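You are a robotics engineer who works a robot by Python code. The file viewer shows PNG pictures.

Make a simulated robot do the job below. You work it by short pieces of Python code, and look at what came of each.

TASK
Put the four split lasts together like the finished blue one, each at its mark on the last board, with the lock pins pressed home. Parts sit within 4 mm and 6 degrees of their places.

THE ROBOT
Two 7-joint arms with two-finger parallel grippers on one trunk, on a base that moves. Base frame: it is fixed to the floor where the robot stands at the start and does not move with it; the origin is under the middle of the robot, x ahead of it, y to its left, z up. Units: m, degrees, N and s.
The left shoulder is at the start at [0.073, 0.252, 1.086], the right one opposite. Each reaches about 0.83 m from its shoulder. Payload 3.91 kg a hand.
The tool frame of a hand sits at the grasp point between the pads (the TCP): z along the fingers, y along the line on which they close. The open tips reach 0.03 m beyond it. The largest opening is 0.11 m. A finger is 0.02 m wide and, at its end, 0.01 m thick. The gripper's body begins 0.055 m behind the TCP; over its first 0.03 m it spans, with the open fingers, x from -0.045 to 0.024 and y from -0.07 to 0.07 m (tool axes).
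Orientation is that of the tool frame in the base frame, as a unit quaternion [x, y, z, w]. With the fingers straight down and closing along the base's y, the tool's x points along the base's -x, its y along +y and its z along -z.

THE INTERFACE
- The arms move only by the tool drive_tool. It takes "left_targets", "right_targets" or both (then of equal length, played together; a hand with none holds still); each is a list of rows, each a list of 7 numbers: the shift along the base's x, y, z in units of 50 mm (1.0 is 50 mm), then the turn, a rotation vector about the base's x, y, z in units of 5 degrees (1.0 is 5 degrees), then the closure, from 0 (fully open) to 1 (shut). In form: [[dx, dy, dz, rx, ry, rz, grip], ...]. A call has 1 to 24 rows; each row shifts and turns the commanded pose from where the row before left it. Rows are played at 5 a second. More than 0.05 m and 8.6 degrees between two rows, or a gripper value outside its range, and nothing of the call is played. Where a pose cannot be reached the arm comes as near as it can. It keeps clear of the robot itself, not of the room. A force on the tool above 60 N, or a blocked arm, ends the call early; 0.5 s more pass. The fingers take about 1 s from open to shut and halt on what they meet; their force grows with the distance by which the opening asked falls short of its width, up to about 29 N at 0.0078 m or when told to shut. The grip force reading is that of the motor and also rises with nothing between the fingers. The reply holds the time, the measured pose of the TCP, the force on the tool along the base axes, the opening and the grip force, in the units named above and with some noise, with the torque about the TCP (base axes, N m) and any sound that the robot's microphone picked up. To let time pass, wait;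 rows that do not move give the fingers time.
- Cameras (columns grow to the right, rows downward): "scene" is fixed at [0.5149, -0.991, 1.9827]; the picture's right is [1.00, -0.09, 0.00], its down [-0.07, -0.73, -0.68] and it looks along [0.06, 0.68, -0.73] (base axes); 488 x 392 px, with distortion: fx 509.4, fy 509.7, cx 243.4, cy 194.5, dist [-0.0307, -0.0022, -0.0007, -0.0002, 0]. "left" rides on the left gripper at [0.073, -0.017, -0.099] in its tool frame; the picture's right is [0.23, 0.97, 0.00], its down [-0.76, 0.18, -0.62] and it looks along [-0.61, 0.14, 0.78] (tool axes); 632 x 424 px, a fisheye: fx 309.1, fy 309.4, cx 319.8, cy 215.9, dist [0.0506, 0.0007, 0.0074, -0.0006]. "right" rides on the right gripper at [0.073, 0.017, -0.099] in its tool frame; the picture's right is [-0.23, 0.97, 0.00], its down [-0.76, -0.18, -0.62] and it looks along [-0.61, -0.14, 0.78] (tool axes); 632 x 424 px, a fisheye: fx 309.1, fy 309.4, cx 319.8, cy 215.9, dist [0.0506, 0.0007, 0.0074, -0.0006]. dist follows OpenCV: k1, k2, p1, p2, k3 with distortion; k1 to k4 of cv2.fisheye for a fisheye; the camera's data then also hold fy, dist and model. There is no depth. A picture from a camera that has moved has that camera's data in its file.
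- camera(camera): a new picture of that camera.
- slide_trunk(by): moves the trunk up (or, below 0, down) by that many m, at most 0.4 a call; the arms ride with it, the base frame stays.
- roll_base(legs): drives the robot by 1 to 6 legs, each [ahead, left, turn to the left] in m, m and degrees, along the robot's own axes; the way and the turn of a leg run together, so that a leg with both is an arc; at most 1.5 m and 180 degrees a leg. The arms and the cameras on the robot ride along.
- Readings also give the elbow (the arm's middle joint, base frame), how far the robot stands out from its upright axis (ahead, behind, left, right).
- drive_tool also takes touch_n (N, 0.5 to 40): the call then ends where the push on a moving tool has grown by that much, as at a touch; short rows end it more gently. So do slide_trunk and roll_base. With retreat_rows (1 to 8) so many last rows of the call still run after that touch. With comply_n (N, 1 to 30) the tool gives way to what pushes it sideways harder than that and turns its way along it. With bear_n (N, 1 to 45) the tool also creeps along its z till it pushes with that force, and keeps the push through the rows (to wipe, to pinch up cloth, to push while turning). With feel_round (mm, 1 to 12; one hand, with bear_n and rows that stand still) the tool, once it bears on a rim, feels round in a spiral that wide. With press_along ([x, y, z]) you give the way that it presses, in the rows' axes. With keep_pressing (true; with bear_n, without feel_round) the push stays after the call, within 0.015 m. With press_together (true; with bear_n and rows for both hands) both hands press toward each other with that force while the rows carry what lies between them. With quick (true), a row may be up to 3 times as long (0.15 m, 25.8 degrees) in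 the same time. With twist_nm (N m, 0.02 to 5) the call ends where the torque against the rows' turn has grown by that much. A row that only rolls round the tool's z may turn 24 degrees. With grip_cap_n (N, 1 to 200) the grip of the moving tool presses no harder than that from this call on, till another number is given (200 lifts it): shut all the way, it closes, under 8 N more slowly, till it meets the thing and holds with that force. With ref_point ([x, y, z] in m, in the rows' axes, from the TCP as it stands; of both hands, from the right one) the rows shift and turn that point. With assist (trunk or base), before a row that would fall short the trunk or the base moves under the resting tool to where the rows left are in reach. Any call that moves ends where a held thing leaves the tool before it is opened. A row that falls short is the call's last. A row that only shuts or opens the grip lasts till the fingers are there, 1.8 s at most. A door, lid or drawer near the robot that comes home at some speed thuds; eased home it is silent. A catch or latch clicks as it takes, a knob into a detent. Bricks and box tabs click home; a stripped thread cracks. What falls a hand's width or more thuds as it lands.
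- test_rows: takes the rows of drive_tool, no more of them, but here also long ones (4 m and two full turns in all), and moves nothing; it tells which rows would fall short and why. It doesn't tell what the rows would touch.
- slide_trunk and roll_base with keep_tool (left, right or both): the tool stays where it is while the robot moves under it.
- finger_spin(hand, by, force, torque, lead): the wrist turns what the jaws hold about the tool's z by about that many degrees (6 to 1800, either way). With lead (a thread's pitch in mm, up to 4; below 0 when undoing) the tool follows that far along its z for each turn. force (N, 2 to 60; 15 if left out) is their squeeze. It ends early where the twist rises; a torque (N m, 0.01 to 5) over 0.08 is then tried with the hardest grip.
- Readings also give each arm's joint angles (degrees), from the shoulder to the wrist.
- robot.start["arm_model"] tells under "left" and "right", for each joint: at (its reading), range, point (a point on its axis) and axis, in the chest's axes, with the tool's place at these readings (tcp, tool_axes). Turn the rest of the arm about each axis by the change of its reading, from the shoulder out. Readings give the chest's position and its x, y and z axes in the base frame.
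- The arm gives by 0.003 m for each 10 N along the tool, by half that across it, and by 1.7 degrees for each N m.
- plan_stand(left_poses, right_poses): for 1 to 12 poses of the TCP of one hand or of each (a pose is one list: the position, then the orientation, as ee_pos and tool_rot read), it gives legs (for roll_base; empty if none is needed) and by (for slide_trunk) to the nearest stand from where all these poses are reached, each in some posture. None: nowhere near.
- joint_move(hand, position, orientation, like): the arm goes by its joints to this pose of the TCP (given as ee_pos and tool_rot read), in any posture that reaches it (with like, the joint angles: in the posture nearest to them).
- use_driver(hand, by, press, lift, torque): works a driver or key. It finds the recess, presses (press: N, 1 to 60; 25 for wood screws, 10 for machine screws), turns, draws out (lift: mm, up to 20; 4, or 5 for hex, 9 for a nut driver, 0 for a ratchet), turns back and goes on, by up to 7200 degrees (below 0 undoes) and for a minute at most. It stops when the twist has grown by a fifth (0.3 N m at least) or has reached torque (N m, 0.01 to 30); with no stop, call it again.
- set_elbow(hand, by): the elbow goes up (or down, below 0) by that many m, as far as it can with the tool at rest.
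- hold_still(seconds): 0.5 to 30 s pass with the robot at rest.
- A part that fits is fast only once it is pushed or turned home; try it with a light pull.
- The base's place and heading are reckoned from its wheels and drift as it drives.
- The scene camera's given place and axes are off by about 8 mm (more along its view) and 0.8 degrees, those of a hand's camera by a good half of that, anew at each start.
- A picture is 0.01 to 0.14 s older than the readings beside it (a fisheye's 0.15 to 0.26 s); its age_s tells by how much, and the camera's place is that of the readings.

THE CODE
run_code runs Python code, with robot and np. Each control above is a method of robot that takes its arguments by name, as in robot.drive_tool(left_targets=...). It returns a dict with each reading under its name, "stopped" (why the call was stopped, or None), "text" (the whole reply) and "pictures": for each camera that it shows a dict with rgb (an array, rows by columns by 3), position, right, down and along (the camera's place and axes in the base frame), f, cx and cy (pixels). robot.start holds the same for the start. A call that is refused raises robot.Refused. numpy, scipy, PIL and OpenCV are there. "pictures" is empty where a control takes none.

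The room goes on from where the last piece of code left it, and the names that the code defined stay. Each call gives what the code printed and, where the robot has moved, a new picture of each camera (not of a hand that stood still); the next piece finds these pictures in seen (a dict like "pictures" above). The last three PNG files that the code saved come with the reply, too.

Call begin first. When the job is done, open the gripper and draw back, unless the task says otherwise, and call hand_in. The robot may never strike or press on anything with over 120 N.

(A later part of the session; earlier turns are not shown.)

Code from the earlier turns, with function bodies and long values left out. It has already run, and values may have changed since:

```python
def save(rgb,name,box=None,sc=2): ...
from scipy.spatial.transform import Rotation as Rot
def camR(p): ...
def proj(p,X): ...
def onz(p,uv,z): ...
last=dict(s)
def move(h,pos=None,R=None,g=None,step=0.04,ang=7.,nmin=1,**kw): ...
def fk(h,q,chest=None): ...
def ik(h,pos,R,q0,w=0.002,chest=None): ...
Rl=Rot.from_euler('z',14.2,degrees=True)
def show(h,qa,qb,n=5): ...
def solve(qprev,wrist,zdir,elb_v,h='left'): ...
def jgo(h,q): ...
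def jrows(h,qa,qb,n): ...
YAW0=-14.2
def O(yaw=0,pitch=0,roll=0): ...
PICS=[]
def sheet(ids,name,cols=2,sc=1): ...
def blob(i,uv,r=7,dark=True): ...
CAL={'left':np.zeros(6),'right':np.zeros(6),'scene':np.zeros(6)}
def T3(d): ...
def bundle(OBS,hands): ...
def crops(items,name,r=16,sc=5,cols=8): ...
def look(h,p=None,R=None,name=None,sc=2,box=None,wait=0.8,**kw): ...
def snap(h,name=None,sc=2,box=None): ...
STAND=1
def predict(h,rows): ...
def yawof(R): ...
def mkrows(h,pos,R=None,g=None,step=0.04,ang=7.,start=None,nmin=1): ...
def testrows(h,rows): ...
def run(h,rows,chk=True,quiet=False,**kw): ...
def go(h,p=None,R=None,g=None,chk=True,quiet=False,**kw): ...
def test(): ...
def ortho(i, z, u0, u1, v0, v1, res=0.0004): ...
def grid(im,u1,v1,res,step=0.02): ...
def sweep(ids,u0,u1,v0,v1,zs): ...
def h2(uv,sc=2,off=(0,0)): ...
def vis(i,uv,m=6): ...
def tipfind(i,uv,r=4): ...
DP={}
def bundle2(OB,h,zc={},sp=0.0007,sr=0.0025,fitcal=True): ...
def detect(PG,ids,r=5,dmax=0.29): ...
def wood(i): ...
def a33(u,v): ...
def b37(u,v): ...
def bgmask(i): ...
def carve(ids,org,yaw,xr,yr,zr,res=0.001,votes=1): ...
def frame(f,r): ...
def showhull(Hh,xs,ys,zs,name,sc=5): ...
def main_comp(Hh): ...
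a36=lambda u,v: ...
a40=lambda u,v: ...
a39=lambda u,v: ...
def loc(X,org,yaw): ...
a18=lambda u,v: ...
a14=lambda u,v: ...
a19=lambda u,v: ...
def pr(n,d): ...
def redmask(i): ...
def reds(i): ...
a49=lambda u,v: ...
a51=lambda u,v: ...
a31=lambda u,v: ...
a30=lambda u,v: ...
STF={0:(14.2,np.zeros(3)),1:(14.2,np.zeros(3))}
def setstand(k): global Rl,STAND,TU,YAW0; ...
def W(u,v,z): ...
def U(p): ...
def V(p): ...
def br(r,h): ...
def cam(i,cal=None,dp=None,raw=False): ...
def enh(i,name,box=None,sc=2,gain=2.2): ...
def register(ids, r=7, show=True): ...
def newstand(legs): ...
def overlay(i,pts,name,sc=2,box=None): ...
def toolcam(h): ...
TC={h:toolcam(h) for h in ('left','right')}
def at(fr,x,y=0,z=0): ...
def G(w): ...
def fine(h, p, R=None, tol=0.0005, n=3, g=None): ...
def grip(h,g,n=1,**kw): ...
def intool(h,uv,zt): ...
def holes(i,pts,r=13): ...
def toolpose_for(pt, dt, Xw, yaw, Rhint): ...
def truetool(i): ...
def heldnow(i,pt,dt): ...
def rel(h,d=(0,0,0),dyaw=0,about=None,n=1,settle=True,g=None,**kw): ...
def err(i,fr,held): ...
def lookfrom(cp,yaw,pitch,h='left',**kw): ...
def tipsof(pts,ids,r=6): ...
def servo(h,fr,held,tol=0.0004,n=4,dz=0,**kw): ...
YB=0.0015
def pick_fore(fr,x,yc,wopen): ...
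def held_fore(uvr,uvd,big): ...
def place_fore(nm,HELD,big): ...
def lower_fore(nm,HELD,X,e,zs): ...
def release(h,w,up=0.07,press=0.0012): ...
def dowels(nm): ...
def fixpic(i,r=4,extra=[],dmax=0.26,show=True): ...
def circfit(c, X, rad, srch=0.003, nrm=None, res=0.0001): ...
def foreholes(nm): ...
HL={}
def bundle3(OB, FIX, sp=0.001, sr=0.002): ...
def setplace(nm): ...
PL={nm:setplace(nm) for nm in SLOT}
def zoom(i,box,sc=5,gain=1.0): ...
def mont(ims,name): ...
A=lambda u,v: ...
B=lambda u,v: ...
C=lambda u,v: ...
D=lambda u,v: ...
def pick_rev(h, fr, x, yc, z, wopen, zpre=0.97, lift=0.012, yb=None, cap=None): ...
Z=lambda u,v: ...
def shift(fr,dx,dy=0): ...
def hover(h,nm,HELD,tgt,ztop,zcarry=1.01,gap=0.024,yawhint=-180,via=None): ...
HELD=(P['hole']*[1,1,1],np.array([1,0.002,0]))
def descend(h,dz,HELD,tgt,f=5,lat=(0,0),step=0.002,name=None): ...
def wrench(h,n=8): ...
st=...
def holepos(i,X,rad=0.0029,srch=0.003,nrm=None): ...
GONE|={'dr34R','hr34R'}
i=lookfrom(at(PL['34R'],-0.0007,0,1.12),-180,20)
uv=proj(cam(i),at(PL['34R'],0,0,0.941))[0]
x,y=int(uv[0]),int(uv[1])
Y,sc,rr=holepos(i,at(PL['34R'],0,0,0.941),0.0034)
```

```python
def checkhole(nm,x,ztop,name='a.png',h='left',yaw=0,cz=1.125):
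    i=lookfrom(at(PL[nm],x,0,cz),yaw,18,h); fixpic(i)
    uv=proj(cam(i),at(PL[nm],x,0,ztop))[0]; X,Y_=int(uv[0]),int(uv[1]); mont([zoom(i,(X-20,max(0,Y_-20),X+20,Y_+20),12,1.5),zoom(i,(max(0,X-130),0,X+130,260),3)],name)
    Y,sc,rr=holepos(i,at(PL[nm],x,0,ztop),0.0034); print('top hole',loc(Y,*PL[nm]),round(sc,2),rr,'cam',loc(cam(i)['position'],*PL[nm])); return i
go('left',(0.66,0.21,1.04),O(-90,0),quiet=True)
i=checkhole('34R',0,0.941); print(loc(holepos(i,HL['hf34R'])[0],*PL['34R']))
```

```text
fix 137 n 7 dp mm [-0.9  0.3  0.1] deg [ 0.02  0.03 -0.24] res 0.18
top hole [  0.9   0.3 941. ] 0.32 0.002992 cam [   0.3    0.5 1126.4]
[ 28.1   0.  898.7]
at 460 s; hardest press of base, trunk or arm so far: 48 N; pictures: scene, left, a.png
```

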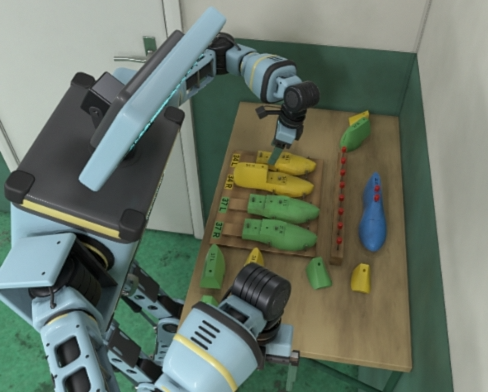

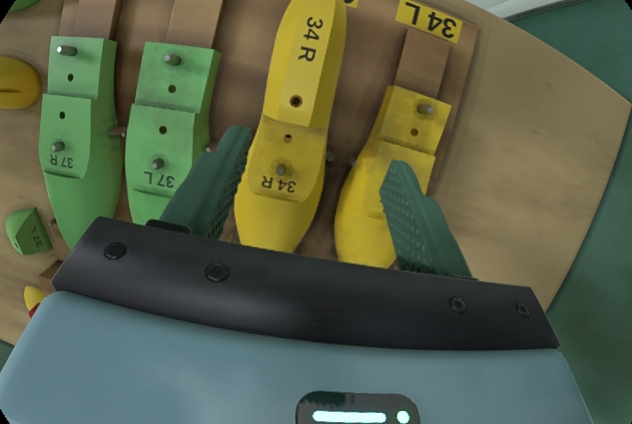

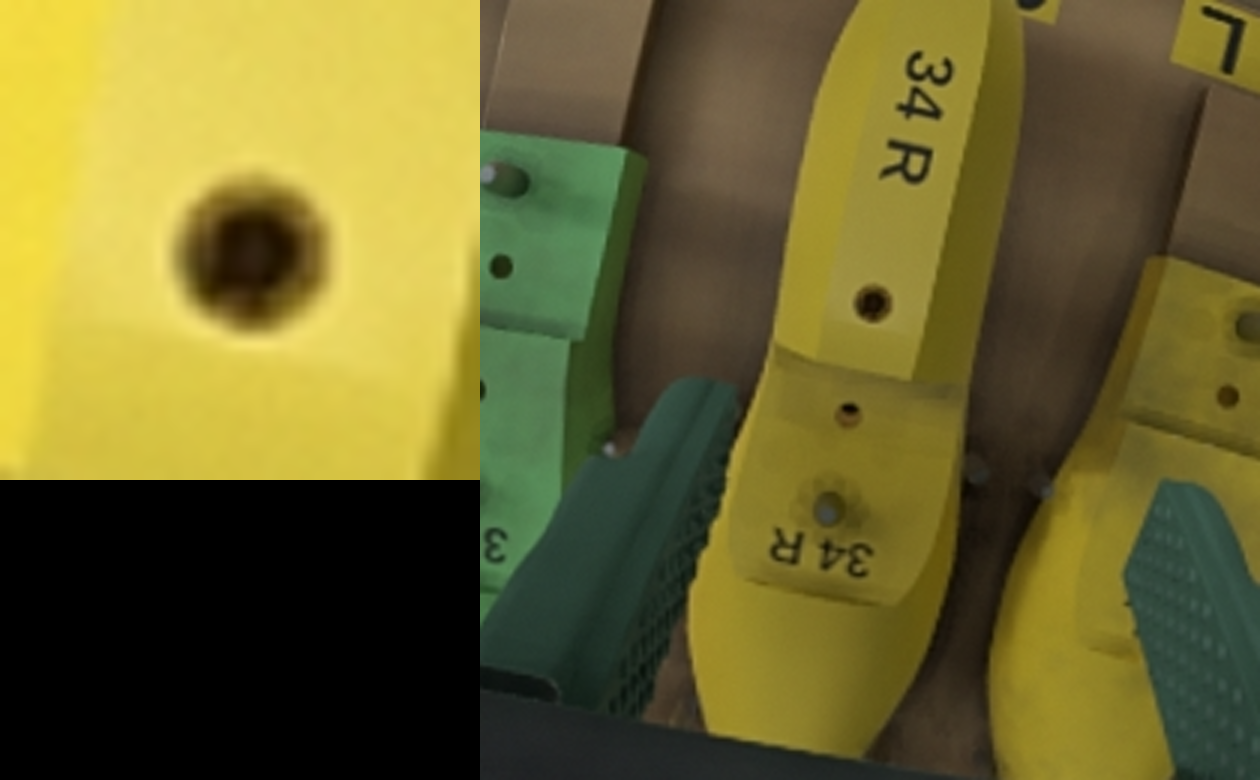

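```python
HL['th34R']=holepos(i,at(PL['34R'],0,0,0.941),0.0034)[0]
def chest_at(du,dv):
    return (np.array(last['chest position'])+Rl.inv().apply([du,dv,0]),np.array(last['chest axes']).T)
def probe(du,dv,items):
    ch=chest_at(du,dv)
    for n,p,yw,pt,q7 in items:
        q,e=ik('left',W(*p),O(yw,pt),[108,45,-100,110,88,-80,q7],w=0.01,chest=ch); print(f'  {n:8s}',q.round(0),round(e,2),U(fk('left',q,ch)[2][3]).round(2))
items=[('h34L',(0.645,-0.114,0.902),84,0,150),('h37L',(0.546,-0.128,0.905),90,0,150),('cA',(0.549,-0.232,0.885),90,0,150),('cB',(0.817,-0.077,0.885),117,0,150),('cC',(0.93,-0.077,0.885),90,0,150),('s34L',(0.605,0.303,0.93),-180,0,-130),('s37L',(0.607,0.116,0.93),-180,0,-130),('s37R',(0.67,0.02,0.93),-180,0,-130)]
for du,dv in [(0,0),(-0.04,-0.15),(-0.07,-0.22)]: print(du,dv); probe(du,dv,items)
```

```text
0 0
  h34L     [  72.   20.  -71.  119.   60. -109.  172.] 0.08 [0.61 0.18 1.  ]
  h37L     [  51.   18.  -64.  134.   44. -115.  172.] 4.3 [0.53 0.17 0.92]
  cA       [  51.   -1.  -69.  115.   34. -115.  172.] 3.69 [0.53 0.06 0.91]
  cB       [  75.   16.  -58.   85.   53. -104.  172.] 0.09 [0.63 0.16 1.02]
  cC       [101.   5. -98.  44.  90. -78. 130.] 0.08 [0.68 0.09 1.14]
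  s34L     [ 106.   98. -101.  127.   81.  -78. -150.] 0.02 [0.33 0.43 1.19]
  s37L     [ 106.   70. -103.  141.   76.  -81. -107.] 0.02 [0.49 0.4  1.18]
  s37R     [ 106.   47. -101.  128.   80.  -81.  -98.] 0.02 [0.6  0.32 1.17]
-0.04 -0.15
  h34L     [ 105.   48. -103.  124.   77.  -78.  162.] 0.01 [0.55 0.17 1.16]
  h37L     [  59.   45.  -60.  142.   60. -109.  172.] 0.11 [0.48 0.16 1.01]
  cA       [  55.   24.  -63.  131.   49. -115.  172.] 1.37 [0.5  0.06 0.95]
  cB       [ 103.   37. -100.   82.   86.  -75.  164.] 0.01 [0.59 0.12 1.16]
  cC       [101.  14. -96.  34.  92. -78. 110.] 0.14 [ 0.64 -0.    1.14]
  s34L     [  92.   96.  -87.  100.   86.  -75. -172.] 1.65 [0.31 0.28 1.2 ]
  s37L     [ 107.   88. -101.  125.   82.  -78. -142.] 0.02 [0.35 0.28 1.19]
  s37R     [ 108.   68. -102.  119.   83.  -79. -128.] 0.01 [0.46 0.24 1.18]
-0.07 -0.22
  h34L     [ 106.   57. -104.  118.   79.  -76.  147.] 0.01 [0.48 0.14 1.17]
  h37L     [ 103.   63. -105.  138.   72.  -79.  167.] 0.02 [0.45 0.16 1.17]
  cA       [  65.   39.  -67.  133.   59. -105.  172.] 0.09 [0.48 0.06 1.01]
  cB       [103.  40. -99.  72.  89. -75. 151.] 0.02 [0.55 0.06 1.16]
  cC       [100.  11. -94.  13.  93. -76.  93.] 1.48 [ 0.61 -0.09  1.13]
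  s34L     [  86.   91.  -80.   88.   83.  -74. -172.] 4.84 [0.3  0.21 1.19]
  s37L     [ 108.   88. -101.  111.   85.  -78. -157.] 0.02 [0.32 0.21 1.19]
  s37R     [ 109.   72. -101.  108.   85.  -78. -142.] 0.01 [0.41 0.18 1.19]
at 460 s; hardest press of base, trunk or arm so far: 48 N; pictures: none, as the robot has not moved
```

```python
go('left',(0.68,0.02,1.04),O(-60,5),g=G(0.072),quiet=True)
i=look('left',(0.645,-0.125,1.0),O(-96,0),'a.png'); br(last,'left'); print(i)
print(testrows('left',mkrows('left',W(0.546,-0.128,1.0),O(-90))),testrows('left',mkrows('left',W(0.546,-0.128,0.905),O(-90))),testrows('left',mkrows('left',W(0.549,-0.23,0.885),O(-90))))
```

```text
l uvz [ 0.6459 -0.1238  0.9977] ypr [-95.9   0.1   0.2] F [-0.1  0.2 -0.2] T [-0.    0.01 -0.01] w 0.0724 gf 0.1 q [104  21 -85 121  86 -95   4] elb [0.671 0.183 1.161]
138
every row is in reach every row is in reach every row is in reach
at 464 s; hardest press of base, trunk or arm so far: 48 N; pictures: scene, left, a.png
```

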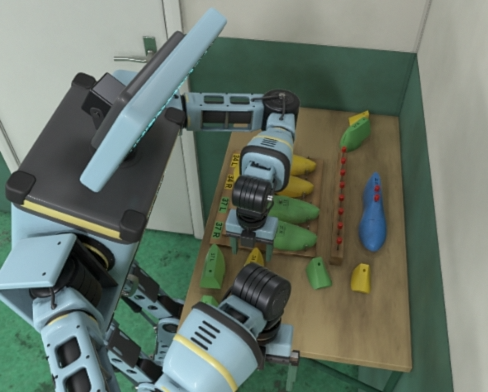

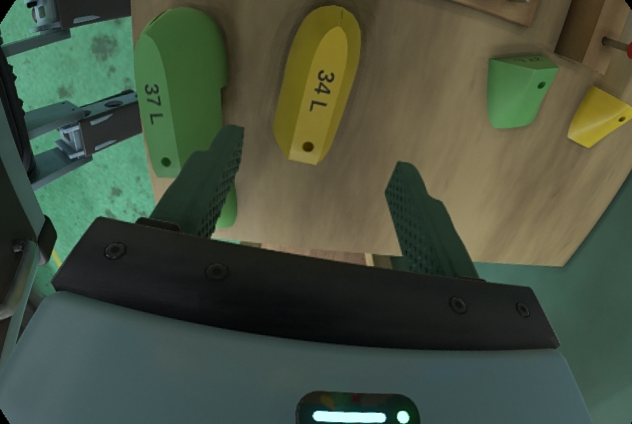

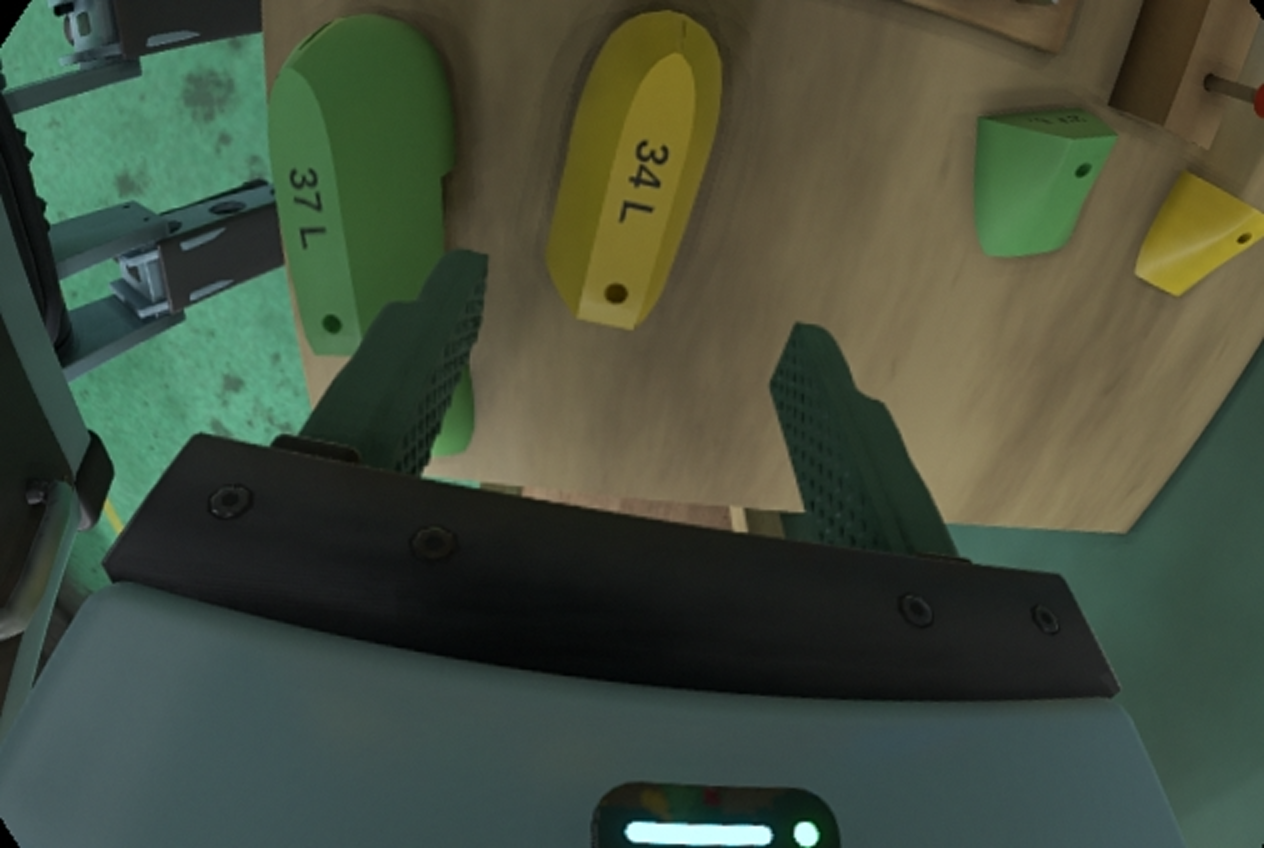

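```python
c=cam(i)
def fr2(c,uvh,zh,uvb,zb):
    a=onz(c,h2(uvh),zh)[0]; b=onz(c,h2(uvb),zb)[0]; d=a-b; print('len',np.linalg.norm(d[:2])); return a[:2],np.degrees(np.arctan2(d[1],d[0]))
F34L=fr2(c,(617,293),0.9183,(682,52),0.913); F37L=fr2(c,(332,323),0.9248,(285,67),0.919); print(F34L,F37L)
def relay(fr,x,yc,z,wopen,dest,zpre=0.975,zcarry=0.995,h='left'):
    Rg=O(fr[1]); y=yc-YB
    go(h,at(fr,x,y,zpre),Rg,g=G(wopen),quiet=True); fine(h,at(fr,x,y,zpre),Rg,n=2)
    r=go(h,at(fr,x,y,z),Rg,step=0.008,touch_n=5,quiet=True)
    if r['stopped']: raise RuntimeError('touched')
    fine(h,at(fr,x,y,z),Rg,n=1); grip(h,1.0,2); p=U(last[h+'_ee_pos']); w0=last[h+'_gripper_width']
    go(h,p+[0,0,0.012],step=0.004,quiet=True); i=look(h,name='a.png',wait=0.5); print(last[h+'_mean force'],last[h+'_gripper_width'])
    if abs(last[h+'_gripper_width']-w0)>0.0015 or w0<0.02: raise RuntimeError('grip changed')
    go(h,[p[0],p[1],zcarry],step=0.02,quiet=True)
    go(h,at(dest,x,y,zcarry),O(dest[1]),step=0.025,ang=7,quiet=True)
    go(h,at(dest,x,y,p[2]+0.008),O(dest[1]),step=0.02,quiet=True)
    r=rel(h,[0,0,-0.013],n=8,touch_n=3); print('down at',U(last[h+'_ee_pos'])[2]-p[2])
    if not r['stopped']: raise RuntimeError('no touch')
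    release(h,wopen,up=zpre-p[2]+0.01,press=0.0008)
RELAY=(np.array([0.765,-0.195]),0.0)
relay(F34L,-0.028,-0.001,0.902,0.070,RELAY)
go('left',at(RELAY,-0.026,0,0.99),O(-90),quiet=True)
i=look('left',at(RELAY,-0.026,0,0.975),O(-180),'b.png'); br(last,'left')
```

```text
len 0.07719893343585316
len 0.08449249237676089
(array([ 0.6426, -0.1405]), np.float64(-96.74893574207934)) (array([ 0.5464, -0.1577]), np.float64(-83.06756829005315))
grip w 0.0482 f 29.1 F [ 0.2 -0.4  0.1]
[-0.1, -0.23, -1.95] 0.0482
l uvz [ 0.7372 -0.1978  0.9029] ypr [ 0.1 -0.1 -0.1] F [-0.4 -0.  -1.8] T [-0.    0.01  0.04] w 0.0482 gf 28.7 q [ 96   7 -90  90  75 -88  83] elb [0.674 0.105 1.11 ]
  >> stopped in row 8 (left hand): the force on the tool changed by as much as was asked; the commanded pose now lies on the row's line, as far along as the tool got
down at 0.000300000000000078
l uvz [ 0.7384 -0.1975  0.9027] ypr [ 0.1 -0.1 -0.1] F [ 0.4  0.3 -0.7] T [-0.04 -0.05  0.03] w 0.0482 gf 28.7 q [ 95   7 -90  90  75 -88  83] elb [0.674 0.105 1.11 ]
grip w 0.0704 f 0.0 F [ 0.2 -0.7  0. ]
l uvz [ 0.7397 -0.1947  0.9746] ypr [179.9  -0.2   0.1] F [-0.4 -0.4  0.2] T [ 0.   -0.01  0.02] w 0.0704 gf 0.1 q [105   8 -89  92  85 -90 -95] elb [0.682 0.106 1.166]
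at 491 s; hardest press of base, trunk or arm so far: 48 N; pictures: scene, left, a.png, b.png
```

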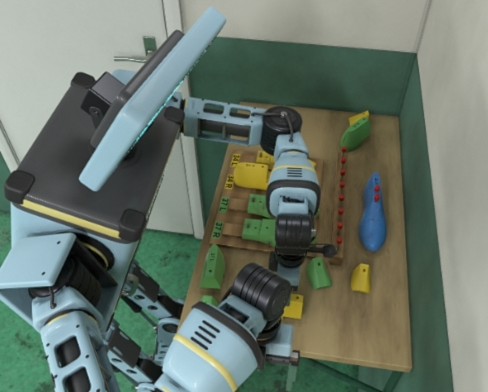

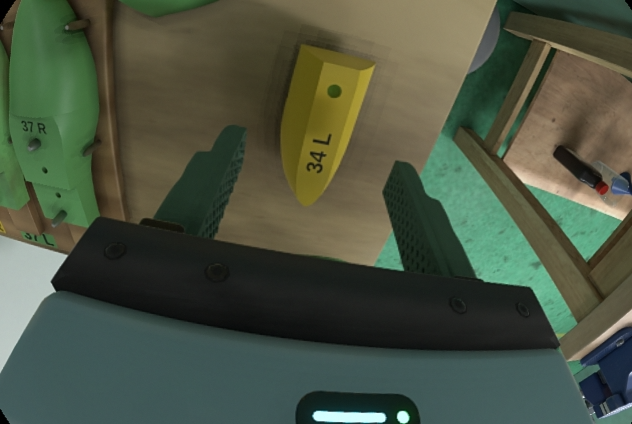

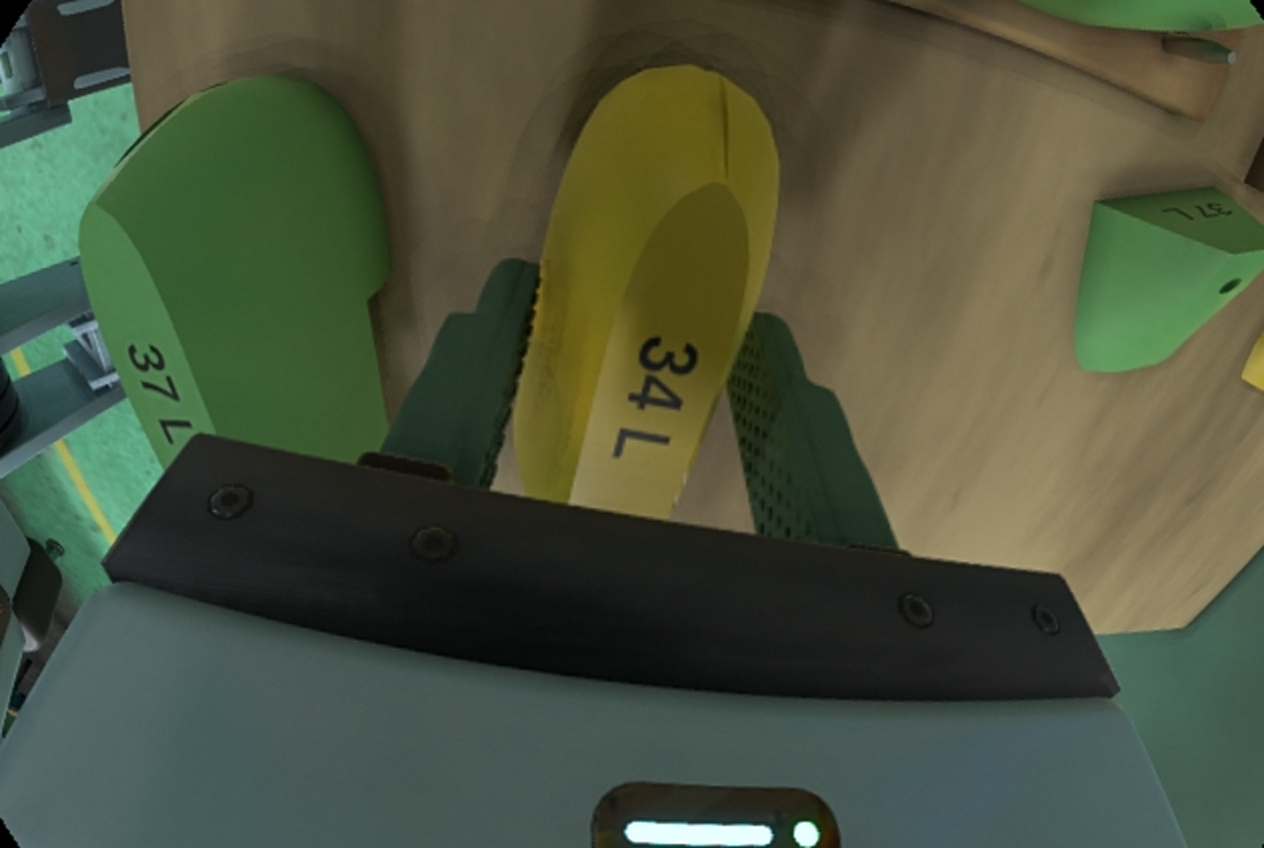

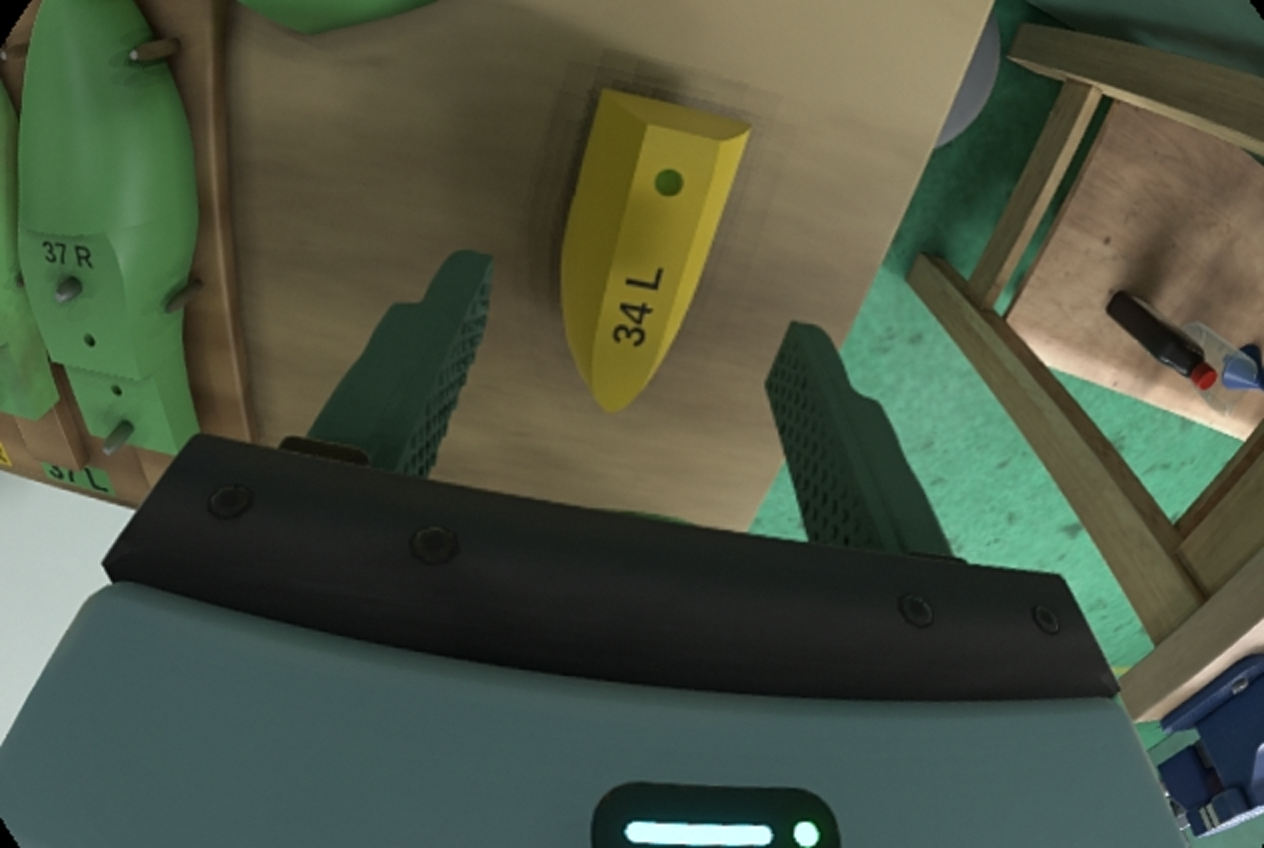

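```python
def fr3(c,uvh,zh,uvL,uvR,zb):
    a=onz(c,h2(uvh),zh)[0]; L=onz(c,h2(uvL),zb)[0]; R=onz(c,h2(uvR),zb)[0]; d=L-R
    fr=(a[:2],np.degrees(np.arctan2(-d[0],d[1]))); print(fr,loc(L,*fr),loc(R,*fr)); return fr
fr=fr3(cam(len(PICS)-1),(668,182),0.9183,(603,89),(751,126),0.870)
i0,i1,i2=pick_rev('left',fr,-0.026,-0.001,0.902,0.070)
save(PICS[i2]['rgb'],'b.png',(220,20,450,260),5)
```

```text
(array([ 0.7668, -0.1953]), np.float64(0.20908422052305053)) [ 13.2  22.4 870. ] [ 13.2 -27.4 870. ]
grip w 0.0482 f 28.7 F [-0.7  0.2  0.1]
l uvz [ 0.7412 -0.1945  0.9008] ypr [-179.9   -0.1    0.4] F [-0.4 -0.4 -0.3] T [ 0.03 -0.02 -0.02] w 0.0482 gf 29.1 q [ 99   7 -94  90  79 -84 -97] elb [0.678 0.11  1.128]
[0.03, 0.11, -2.04] 0.0482
at 501 s; hardest press of base, trunk or arm so far: 48 N; pictures: scene, left, a.png, b.png
```

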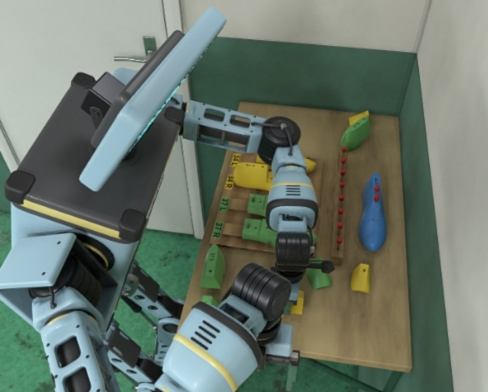

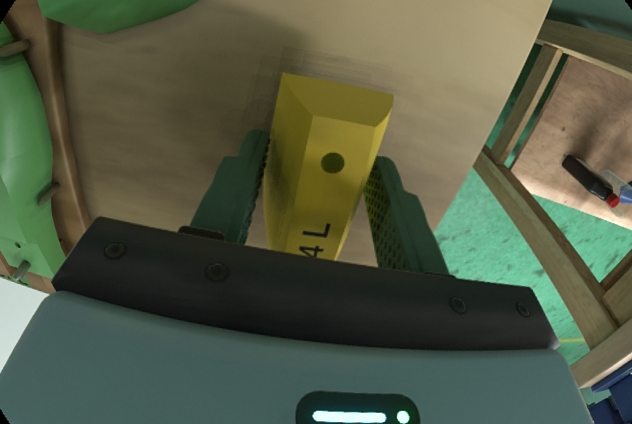

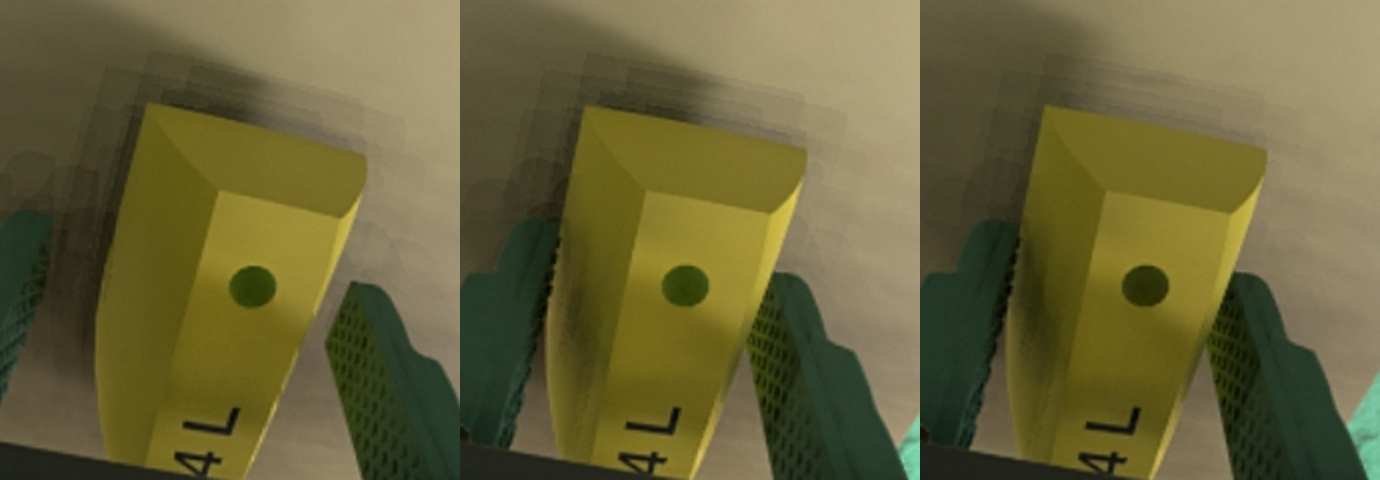

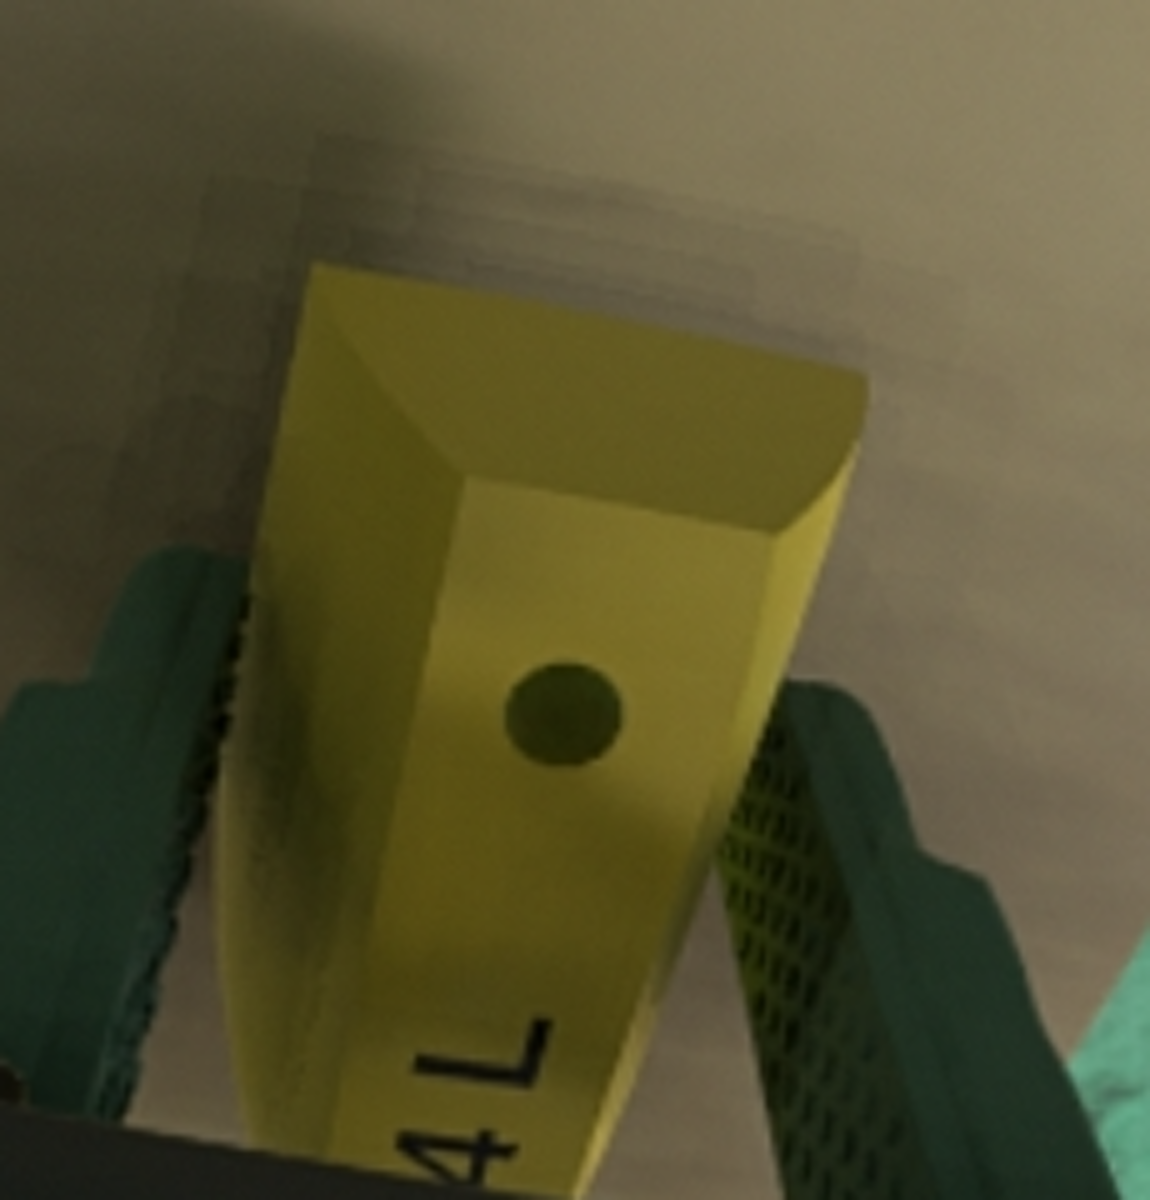

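```python
uv0=h2((253,286),2,(220,20)); print(onz(cam(i0),uv0,0.9183),truetool(i0)[0],U(PICS[i0]['tcp']),intool('left',uv0,0.9008-0.9183))
print(truetool(i0-1)[0],U(PICS[i0-1]['tcp']),truetool(i1)[0],PICS[i0-1]['q'],PICS[i0]['q'],PICS[i1]['q'])
def held_heel(hole,bL,bR,tL,tR,zg,big,side):
    zh,zb,zt=(0.9183,0.870,0.916) if not big else (0.9248,0.8715,0.9225); k=1.102 if big else 1
    P={n:intool('left',Z(*uv),zg-z) for n,uv,z in (('hole',hole,zh),('bL',bL,zb),('bR',bR,zb),('tL',tL,zt),('tR',tR,zt))}
    d=P['bL']-P['bR']; a=np.arctan2(d[0],-d[1]); d2=P['tL']-P['tR']; dt=np.array([np.cos(a),np.sin(a),0]); lf=np.array([np.sin(a),-np.cos(a),0])
    est=(P['bL']+P['bR'])/2-dt*0.0143*k-lf*0.0026*k*side; est[2]=P['hole'][2]
    print('hole',(P['hole']*1000).round(1),'from base',(est*1000).round(1),'yaw',np.degrees(a).round(2),np.degrees(np.arctan2(d2[0],-d2[1])).round(2),'widths',(np.linalg.norm(d)*1000).round(1),(np.linalg.norm(d2)*1000).round(1))
    return est,dt
zg=U(PICS[i1]['tcp'])[2]
HELD=held_heel((563,714),(313,262),(869,376),(466,475),(776,533),zg,False,-1)
```

```text
[[ 0.7665 -0.1972  0.9183]] [ 0.7423 -0.1927  0.9021] [ 0.7412 -0.1945  0.9007] [ 0.0249  0.0043 -0.0175]
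[ 0.7403 -0.1918  0.9762] [ 0.7397 -0.1947  0.9746] [ 0.7423 -0.1926  0.9022] [105.0, 7.8, -88.9, 92.5, 85.0, -90.4, -95.2] [99.0, 7.4, -94.1, 89.6, 79.0, -84.1, -96.7] [99.0, 7.4, -94.1, 89.6, 79.0, -84.1, -96.7]
hole [ 23.9  -0.1 -17.5] from base [ 23.5  -0.6 -17.5] yaw -2.42 -3.09 widths 49.5 19.1
at 501 s; hardest press of base, trunk or arm so far: 48 N; pictures: none, as the robot has not moved
```

```python
NOM={'left':np.array([0.073,-0.017,-0.099]),'right':np.array([0.073,0.017,-0.099])}
rows=[]
for k,p in enumerate(PICS):
    if p['hand']=='left' and k>=24 and k%3==0:
        Rt=Rot.from_quat(p['quat']); d=p['position']-p['tcp']-Rt.apply(NOM['left'])
        dr=np.degrees(Rot.from_matrix(Rt.inv().as_matrix()@camR(p)@camR(TC['left']).T).as_rotvec())
        print(k,U(p['tcp']).round(2),round(yawof(Rt)),(V(d)*1000).round(1),dr.round(2),(DP[k][:3]*1000).round(1) if k in DP else '')
```

```text
24 [0.62 0.1  1.01] 0 [-0.3  1.1 -1.6] [0.35 0.12 0.5 ] [ 0.1  0.1 -0.2]
27 [0.73 0.1  1.  ] 0 [0.8 0.3 0.5] [ 0.29 -0.19  0.55] [-0.6  0.9 -0.1]
30 [0.89 0.17 1.04] 0 [ 0.9  2.5 -1.1] [0.38 0.17 0.51] [ 0.1 -0.2 -0.2]
33 [0.78 0.48 1.01] 0 [-0.7  4.8 -0.3] [ 0.29 -0.06  0.56] [ 0.2 -1.1  0.2]
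36 [0.74 0.44 1.02] 150 [-0.9  0.7 -0.4] [ 0.31 -0.    0.62] [0.3 0.4 0.1]
39 [0.7  0.47 1.02] -40 [-1.2  1.9  0.4] [0.4  0.03 0.62] [0.1 0.1 0. ]
42 [0.72 0.12 0.92] 0 [ 1.   2.4 -1.6] [0.2  0.29 0.52] [ 0.3 -0.6  0.2]
45 [0.76 0.17 0.98] 1 [-0.   2.6 -0.2] [ 0.36 -0.04  0.7 ] [-0.1 -0.3 -0.5]
48 [0.7  0.17 0.96] 0 [ 1.3  2.2 -0.8] [0.41 0.12 0.45] [-0.3 -0.  -0.2]
51 [0.72 0.22 0.98] 90 [ 0.8  0.6 -0.5] [ 0.27 -0.05  0.64] [-0.4  0.4 -0.2]
54 [0.72 0.2  0.98] -60 [-0.   1.5 -0. ] [ 0.31 -0.13  0.53] 
57 [0.78 0.46 0.88] -93 [ 0.8  3.1 -1.4] [0.29 0.01 0.54] 
60 [0.7  0.3  0.92] -1 [-0.4  1.6  0.1] [ 0.4  -0.05  0.61] [ 1.2 -0.2 -0.3]
63 [0.7  0.3  0.98] 0 [-0.2 -0.4 -1.9] [ 0.43 -0.08  0.68] [-0.8  1.5  0.3]
66 [0.78 0.29 0.93] 0 [-0.1  2.1  0.1] [0.41 0.03 0.63] [-1.1  0.6 -0.3]
69 [0.7 0.3 0.9] -1 [0.4 2.2 0.8] [ 0.25 -0.01  0.57] [ 0.7 -0.4 -1. ]
72 [0.7 0.3 0.9] -1 [ 0.9  0.8 -2. ] [ 0.44 -0.04  0.51] [ 0.3 -0.1  0.7]
75 [0.55 0.46 0.96] -90 [-0.9  2.5  0.3] [ 0.35 -0.05  0.73] 
78 [0.7  0.21 0.94] 0 [ 0.4  1.  -2.2] [0.34 0.   0.56] [-0.2  1.   0.6]
81 [0.7  0.21 0.9 ] 0 [-1.   1.5 -0.5] [0.4  0.04 0.53] [0.6 0.  0.2]
84 [0.69 0.22 0.99] 0 [-0.8  1.5 -1.6] [0.31 0.03 0.5 ] [-1.1 -0.2  0.4]
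87 [ 0.84 -0.16  1.  ] 60 [ 1.7  1.5 -2.3] [ 0.32 -0.07  0.62] 
90 [ 0.87 -0.19  0.96] 0 [ 0.3  2.  -1.2] [ 0.43 -0.02  0.53] 
93 [0.71 0.11 0.94] 0 [-0.3  0.2 -1.7] [0.32 0.06 0.55] [-0.4  1.7  0.6]
96 [0.71 0.11 0.9 ] 0 [-0.4  1.5 -0. ] [0.38 0.07 0.6 ] [ 0.9 -0.   0.5]
99 [0.67 0.47 0.96] -87 [-0.4  1.8  0.2] [ 0.28 -0.02  0.62] 
102 [0.71 0.02 0.94] 0 [-0.3  2.7 -0.1] [0.28 0.06 0.51] [ 0.3  0.2 -0.6]
105 [0.71 0.02 0.93] 0 [-0.7  2.3 -0.2] [0.36 0.08 0.62] [-0.   0.4 -0.3]
108 [0.71 0.02 0.9 ] 0 [ 0.5  1.2 -1.2] [0.41 0.12 0.5 ] [ 0.1  1.  -0.4]
111 [0.68 0.27 0.98] 0 [ 0.8  0.7 -0.1] [0.36 0.11 0.57] [-0.3  1.1 -0.6]
114 [0.64 0.17 0.98] 180 [-0.5  1.6 -1.5] [0.36 0.1  0.41] [-0.4  1.   1. ]
117 [ 0.7  -0.21  0.99] -180 [2.6 0.6 0.5] [ 0.41 -0.05  0.53] [-0.2  0.2 -0.6]
120 [ 0.7  -0.22  0.91] -170 [-0.3  2.  -1.5] [0.36 0.08 0.44] 
123 [0.61 0.21 0.95] 180 [-0.4  2.4 -2.4] [ 0.37 -0.06  0.68] [-0.1  0.2  1.2]
126 [0.6  0.21 0.94] 180 [2.2 2.  0.5] [ 0.47 -0.12  0.59] [-1.5  0.4 -0.8]
129 [0.61 0.21 0.94] 179 [-0.1  1.8 -0.2] [ 0.1  -0.1   0.64] [-0.1  1.2  0.2]
132 [0.6  0.21 0.94] -180 [0.  1.  0.3] [ 0.24 -0.05  0.74] [-0.6  1.3  0. ]
135 [0.6  0.21 0.93] -180 [ 2.4  1.  -0.2] [ 0.27 -0.02  0.74] [-1.7  1.1 -0.4]
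138 [ 0.65 -0.12  1.  ] -96 [ 0.3  1.3 -0.7] [ 0.34 -0.04  0.61] 
141 [ 0.74 -0.19  0.9 ] 180 [0.6 0.8 1. ] [0.29 0.1  0.63]
at 501 s; hardest press of base, trunk or arm so far: 48 N; pictures: none, as the robot has not moved
```

```python
DEL=np.mean([V(p['position']-p['tcp']-Rot.from_quat(p['quat']).apply(NOM['left'])) for p in PICS[24:] if p['hand']=='left'],0); print(DEL)
def setstand(k):
    global STAND,Rl,TU,YAW0
    STAND=k; Rl=Rot.from_euler('z',STF[k][0],degrees=True); TU=STF[k][1]+DEL; YAW0=-STF[k][0]
setstand(STAND)
Rn=Rot.from_matrix(np.array([Rot.from_quat(p['quat']).inv().as_matrix()@camR(p) for p in PICS[24:] if p['hand']=='left'])).mean().as_matrix()
print(TC['left']['position']); TC['left']['position']=NOM['left']+Rn@CAL['left'][:3]; print(TC['left']['position'])
YB=0.0
zg=(U(PICS[i1]['tcp'])[2]+truetool(i1)[0][2])/2; print(zg)
HELD=held_heel((563,714),(313,262),(869,376),(466,475),(776,533),zg,False,-1)
i,X,e,dy=hover('left','34L',HELD,shift(PL['34L'],-0.002),0.9415,zcarry=1.025,via=[((0.66,0.10,1.025),O(-178))])
```

```text
[ 0.0002  0.0017 -0.0005]
[ 0.0686 -0.0154 -0.103 ]
[ 0.0689 -0.0165 -0.1035]
0.9010044793692971
hole [ 24.   -1.  -17.3] from base [ 23.7  -1.6 -17.3] yaw -2.42 -3.09 widths 49.8 19.2
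fix 144 n 9 dp mm [-0.8  0.7 -0.8] deg [ 0.03  0.   -0.14] res 0.17
err mm [-0.23  0.86] yaw -0.01 z 0.9863
err mm [ 0.22 -1.7 ] yaw -0.03 z 0.9665
err mm [0.13 0.11] yaw -0.03 z 0.966
fix 146 n 9 dp mm [-1.1  0.5 -0.1] deg [ 0.04 -0.01 -0.13] res 0.24
l uvz [0.6052 0.3031 0.9497] ypr [176.4   0.1   0.2] F [-0.6  0.  -1.6] T [-0.01  0.01 -0.06] w 0.0482 gf 29.1 q [  94  100  -85  129   85  -79 -153] elb [0.328 0.432 1.198]
at 512 s; hardest press of base, trunk or arm so far: 48 N; pictures: scene, left, a.png
```

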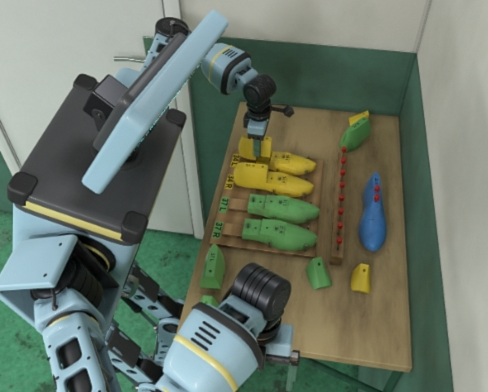

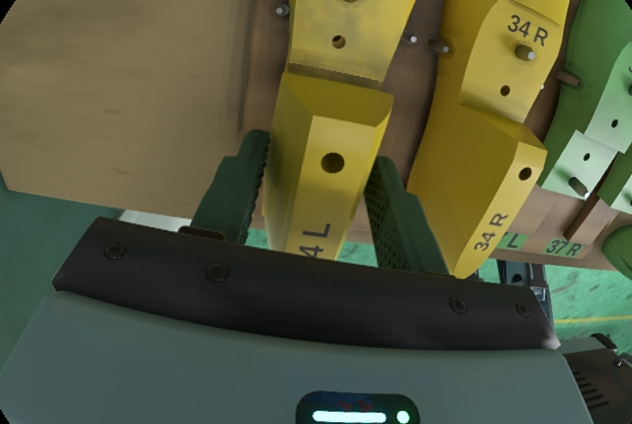

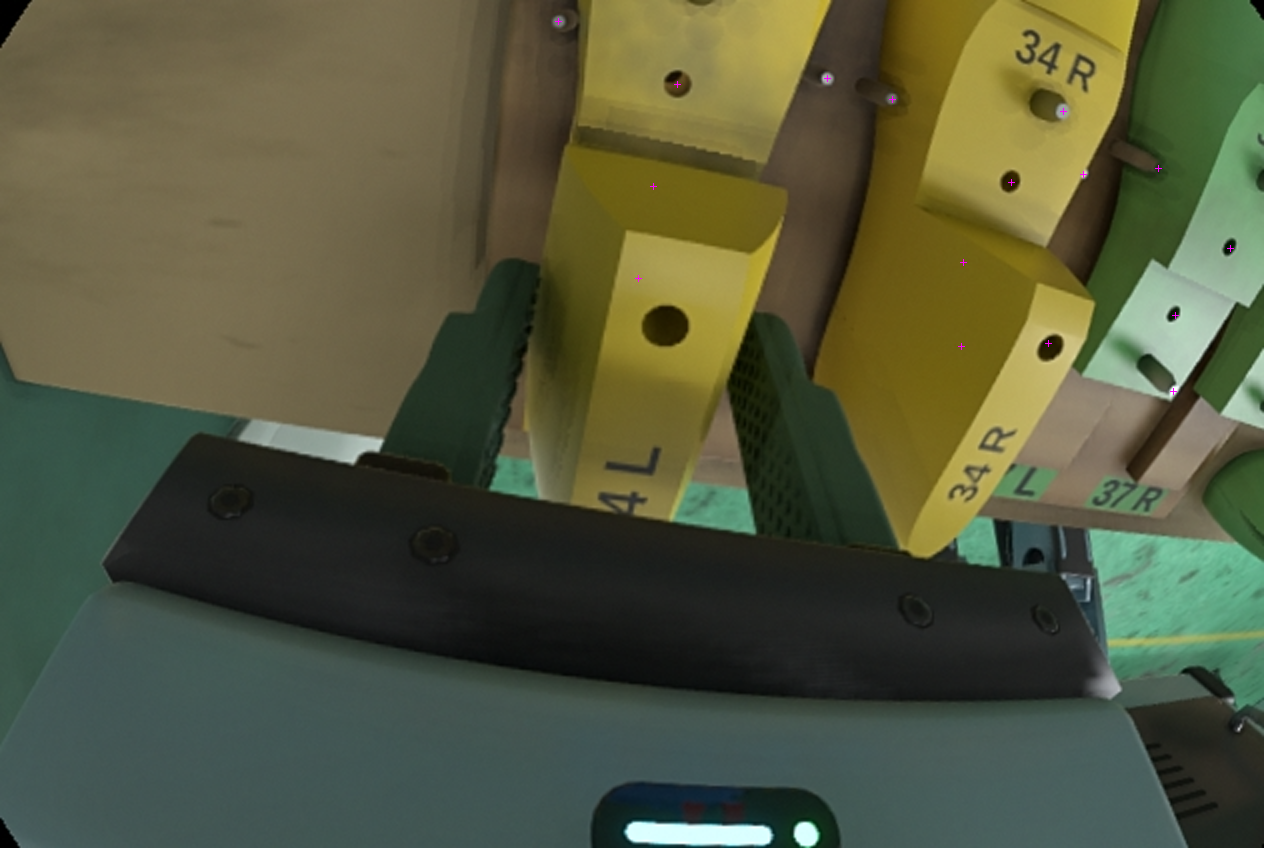

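```python
def seat_heel(nm,HELD,X,e,ztop):
    tgt=shift(PL[nm],-0.002)
    st,i,X,e=descend('left',X[2]-ztop-0.013,HELD,tgt,step=0.0012,name='a.png')
    if st: return st,i,X,e
    st,i,X,e=descend('left',0.006,HELD,tgt,lat=(-e[0]*.6+0.0004,-e[1]*.6),step=0.0012,name='a.png')
    if st: return st,i,X,e
    st,i,X,e=descend('left',X[2]-ztop+0.004,HELD,tgt,lat=(-e[0]*.6+0.0006,-e[1]*.6),step=0.0012,f=6,name='a.png')
    print('fore hole',loc(holepos(i,HL['hf'+nm])[0],*PL[nm])); return st,i,X,e
st,i,X,e=seat_heel('34L',HELD,X,e,0.9415)
```

```text
err mm [0.29 0.83] yaw -0.03 z 0.9537
free F [ 0.5 -0.1 -2. ] T [ 0.02 -0.08 -0.01] w 0.0482
err mm [0.58 0.25] yaw -0.09 z 0.9484
free F [-0.1  0.1 -1.7] T [-0.03 -0.02  0.02] w 0.0482
l uvz [0.6043 0.3047 0.9235] ypr [176.5  -0.3   0.3] F [-0.7  0.7  0. ] T [-0.07 -0.04  0.01] w 0.0482 gf 29.0 q [  92   98  -88  128   82  -75 -153] elb [0.336 0.431 1.197]
  >> stopped in row 11 (left hand): the force on the tool changed by as much as was asked; the commanded pose now lies on the row's line, as far along as the tool got
err mm [-0.34  0.76] yaw 0.01 z 0.9408
stopped F [-0.2 -0.   0.5] T [ 0.   -0.05  0.04] w 0.0482
fore hole [ 26.7  -0.  899. ]
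at 520 s; hardest press of base, trunk or arm so far: 48 N; pictures: scene, left, a.png
```

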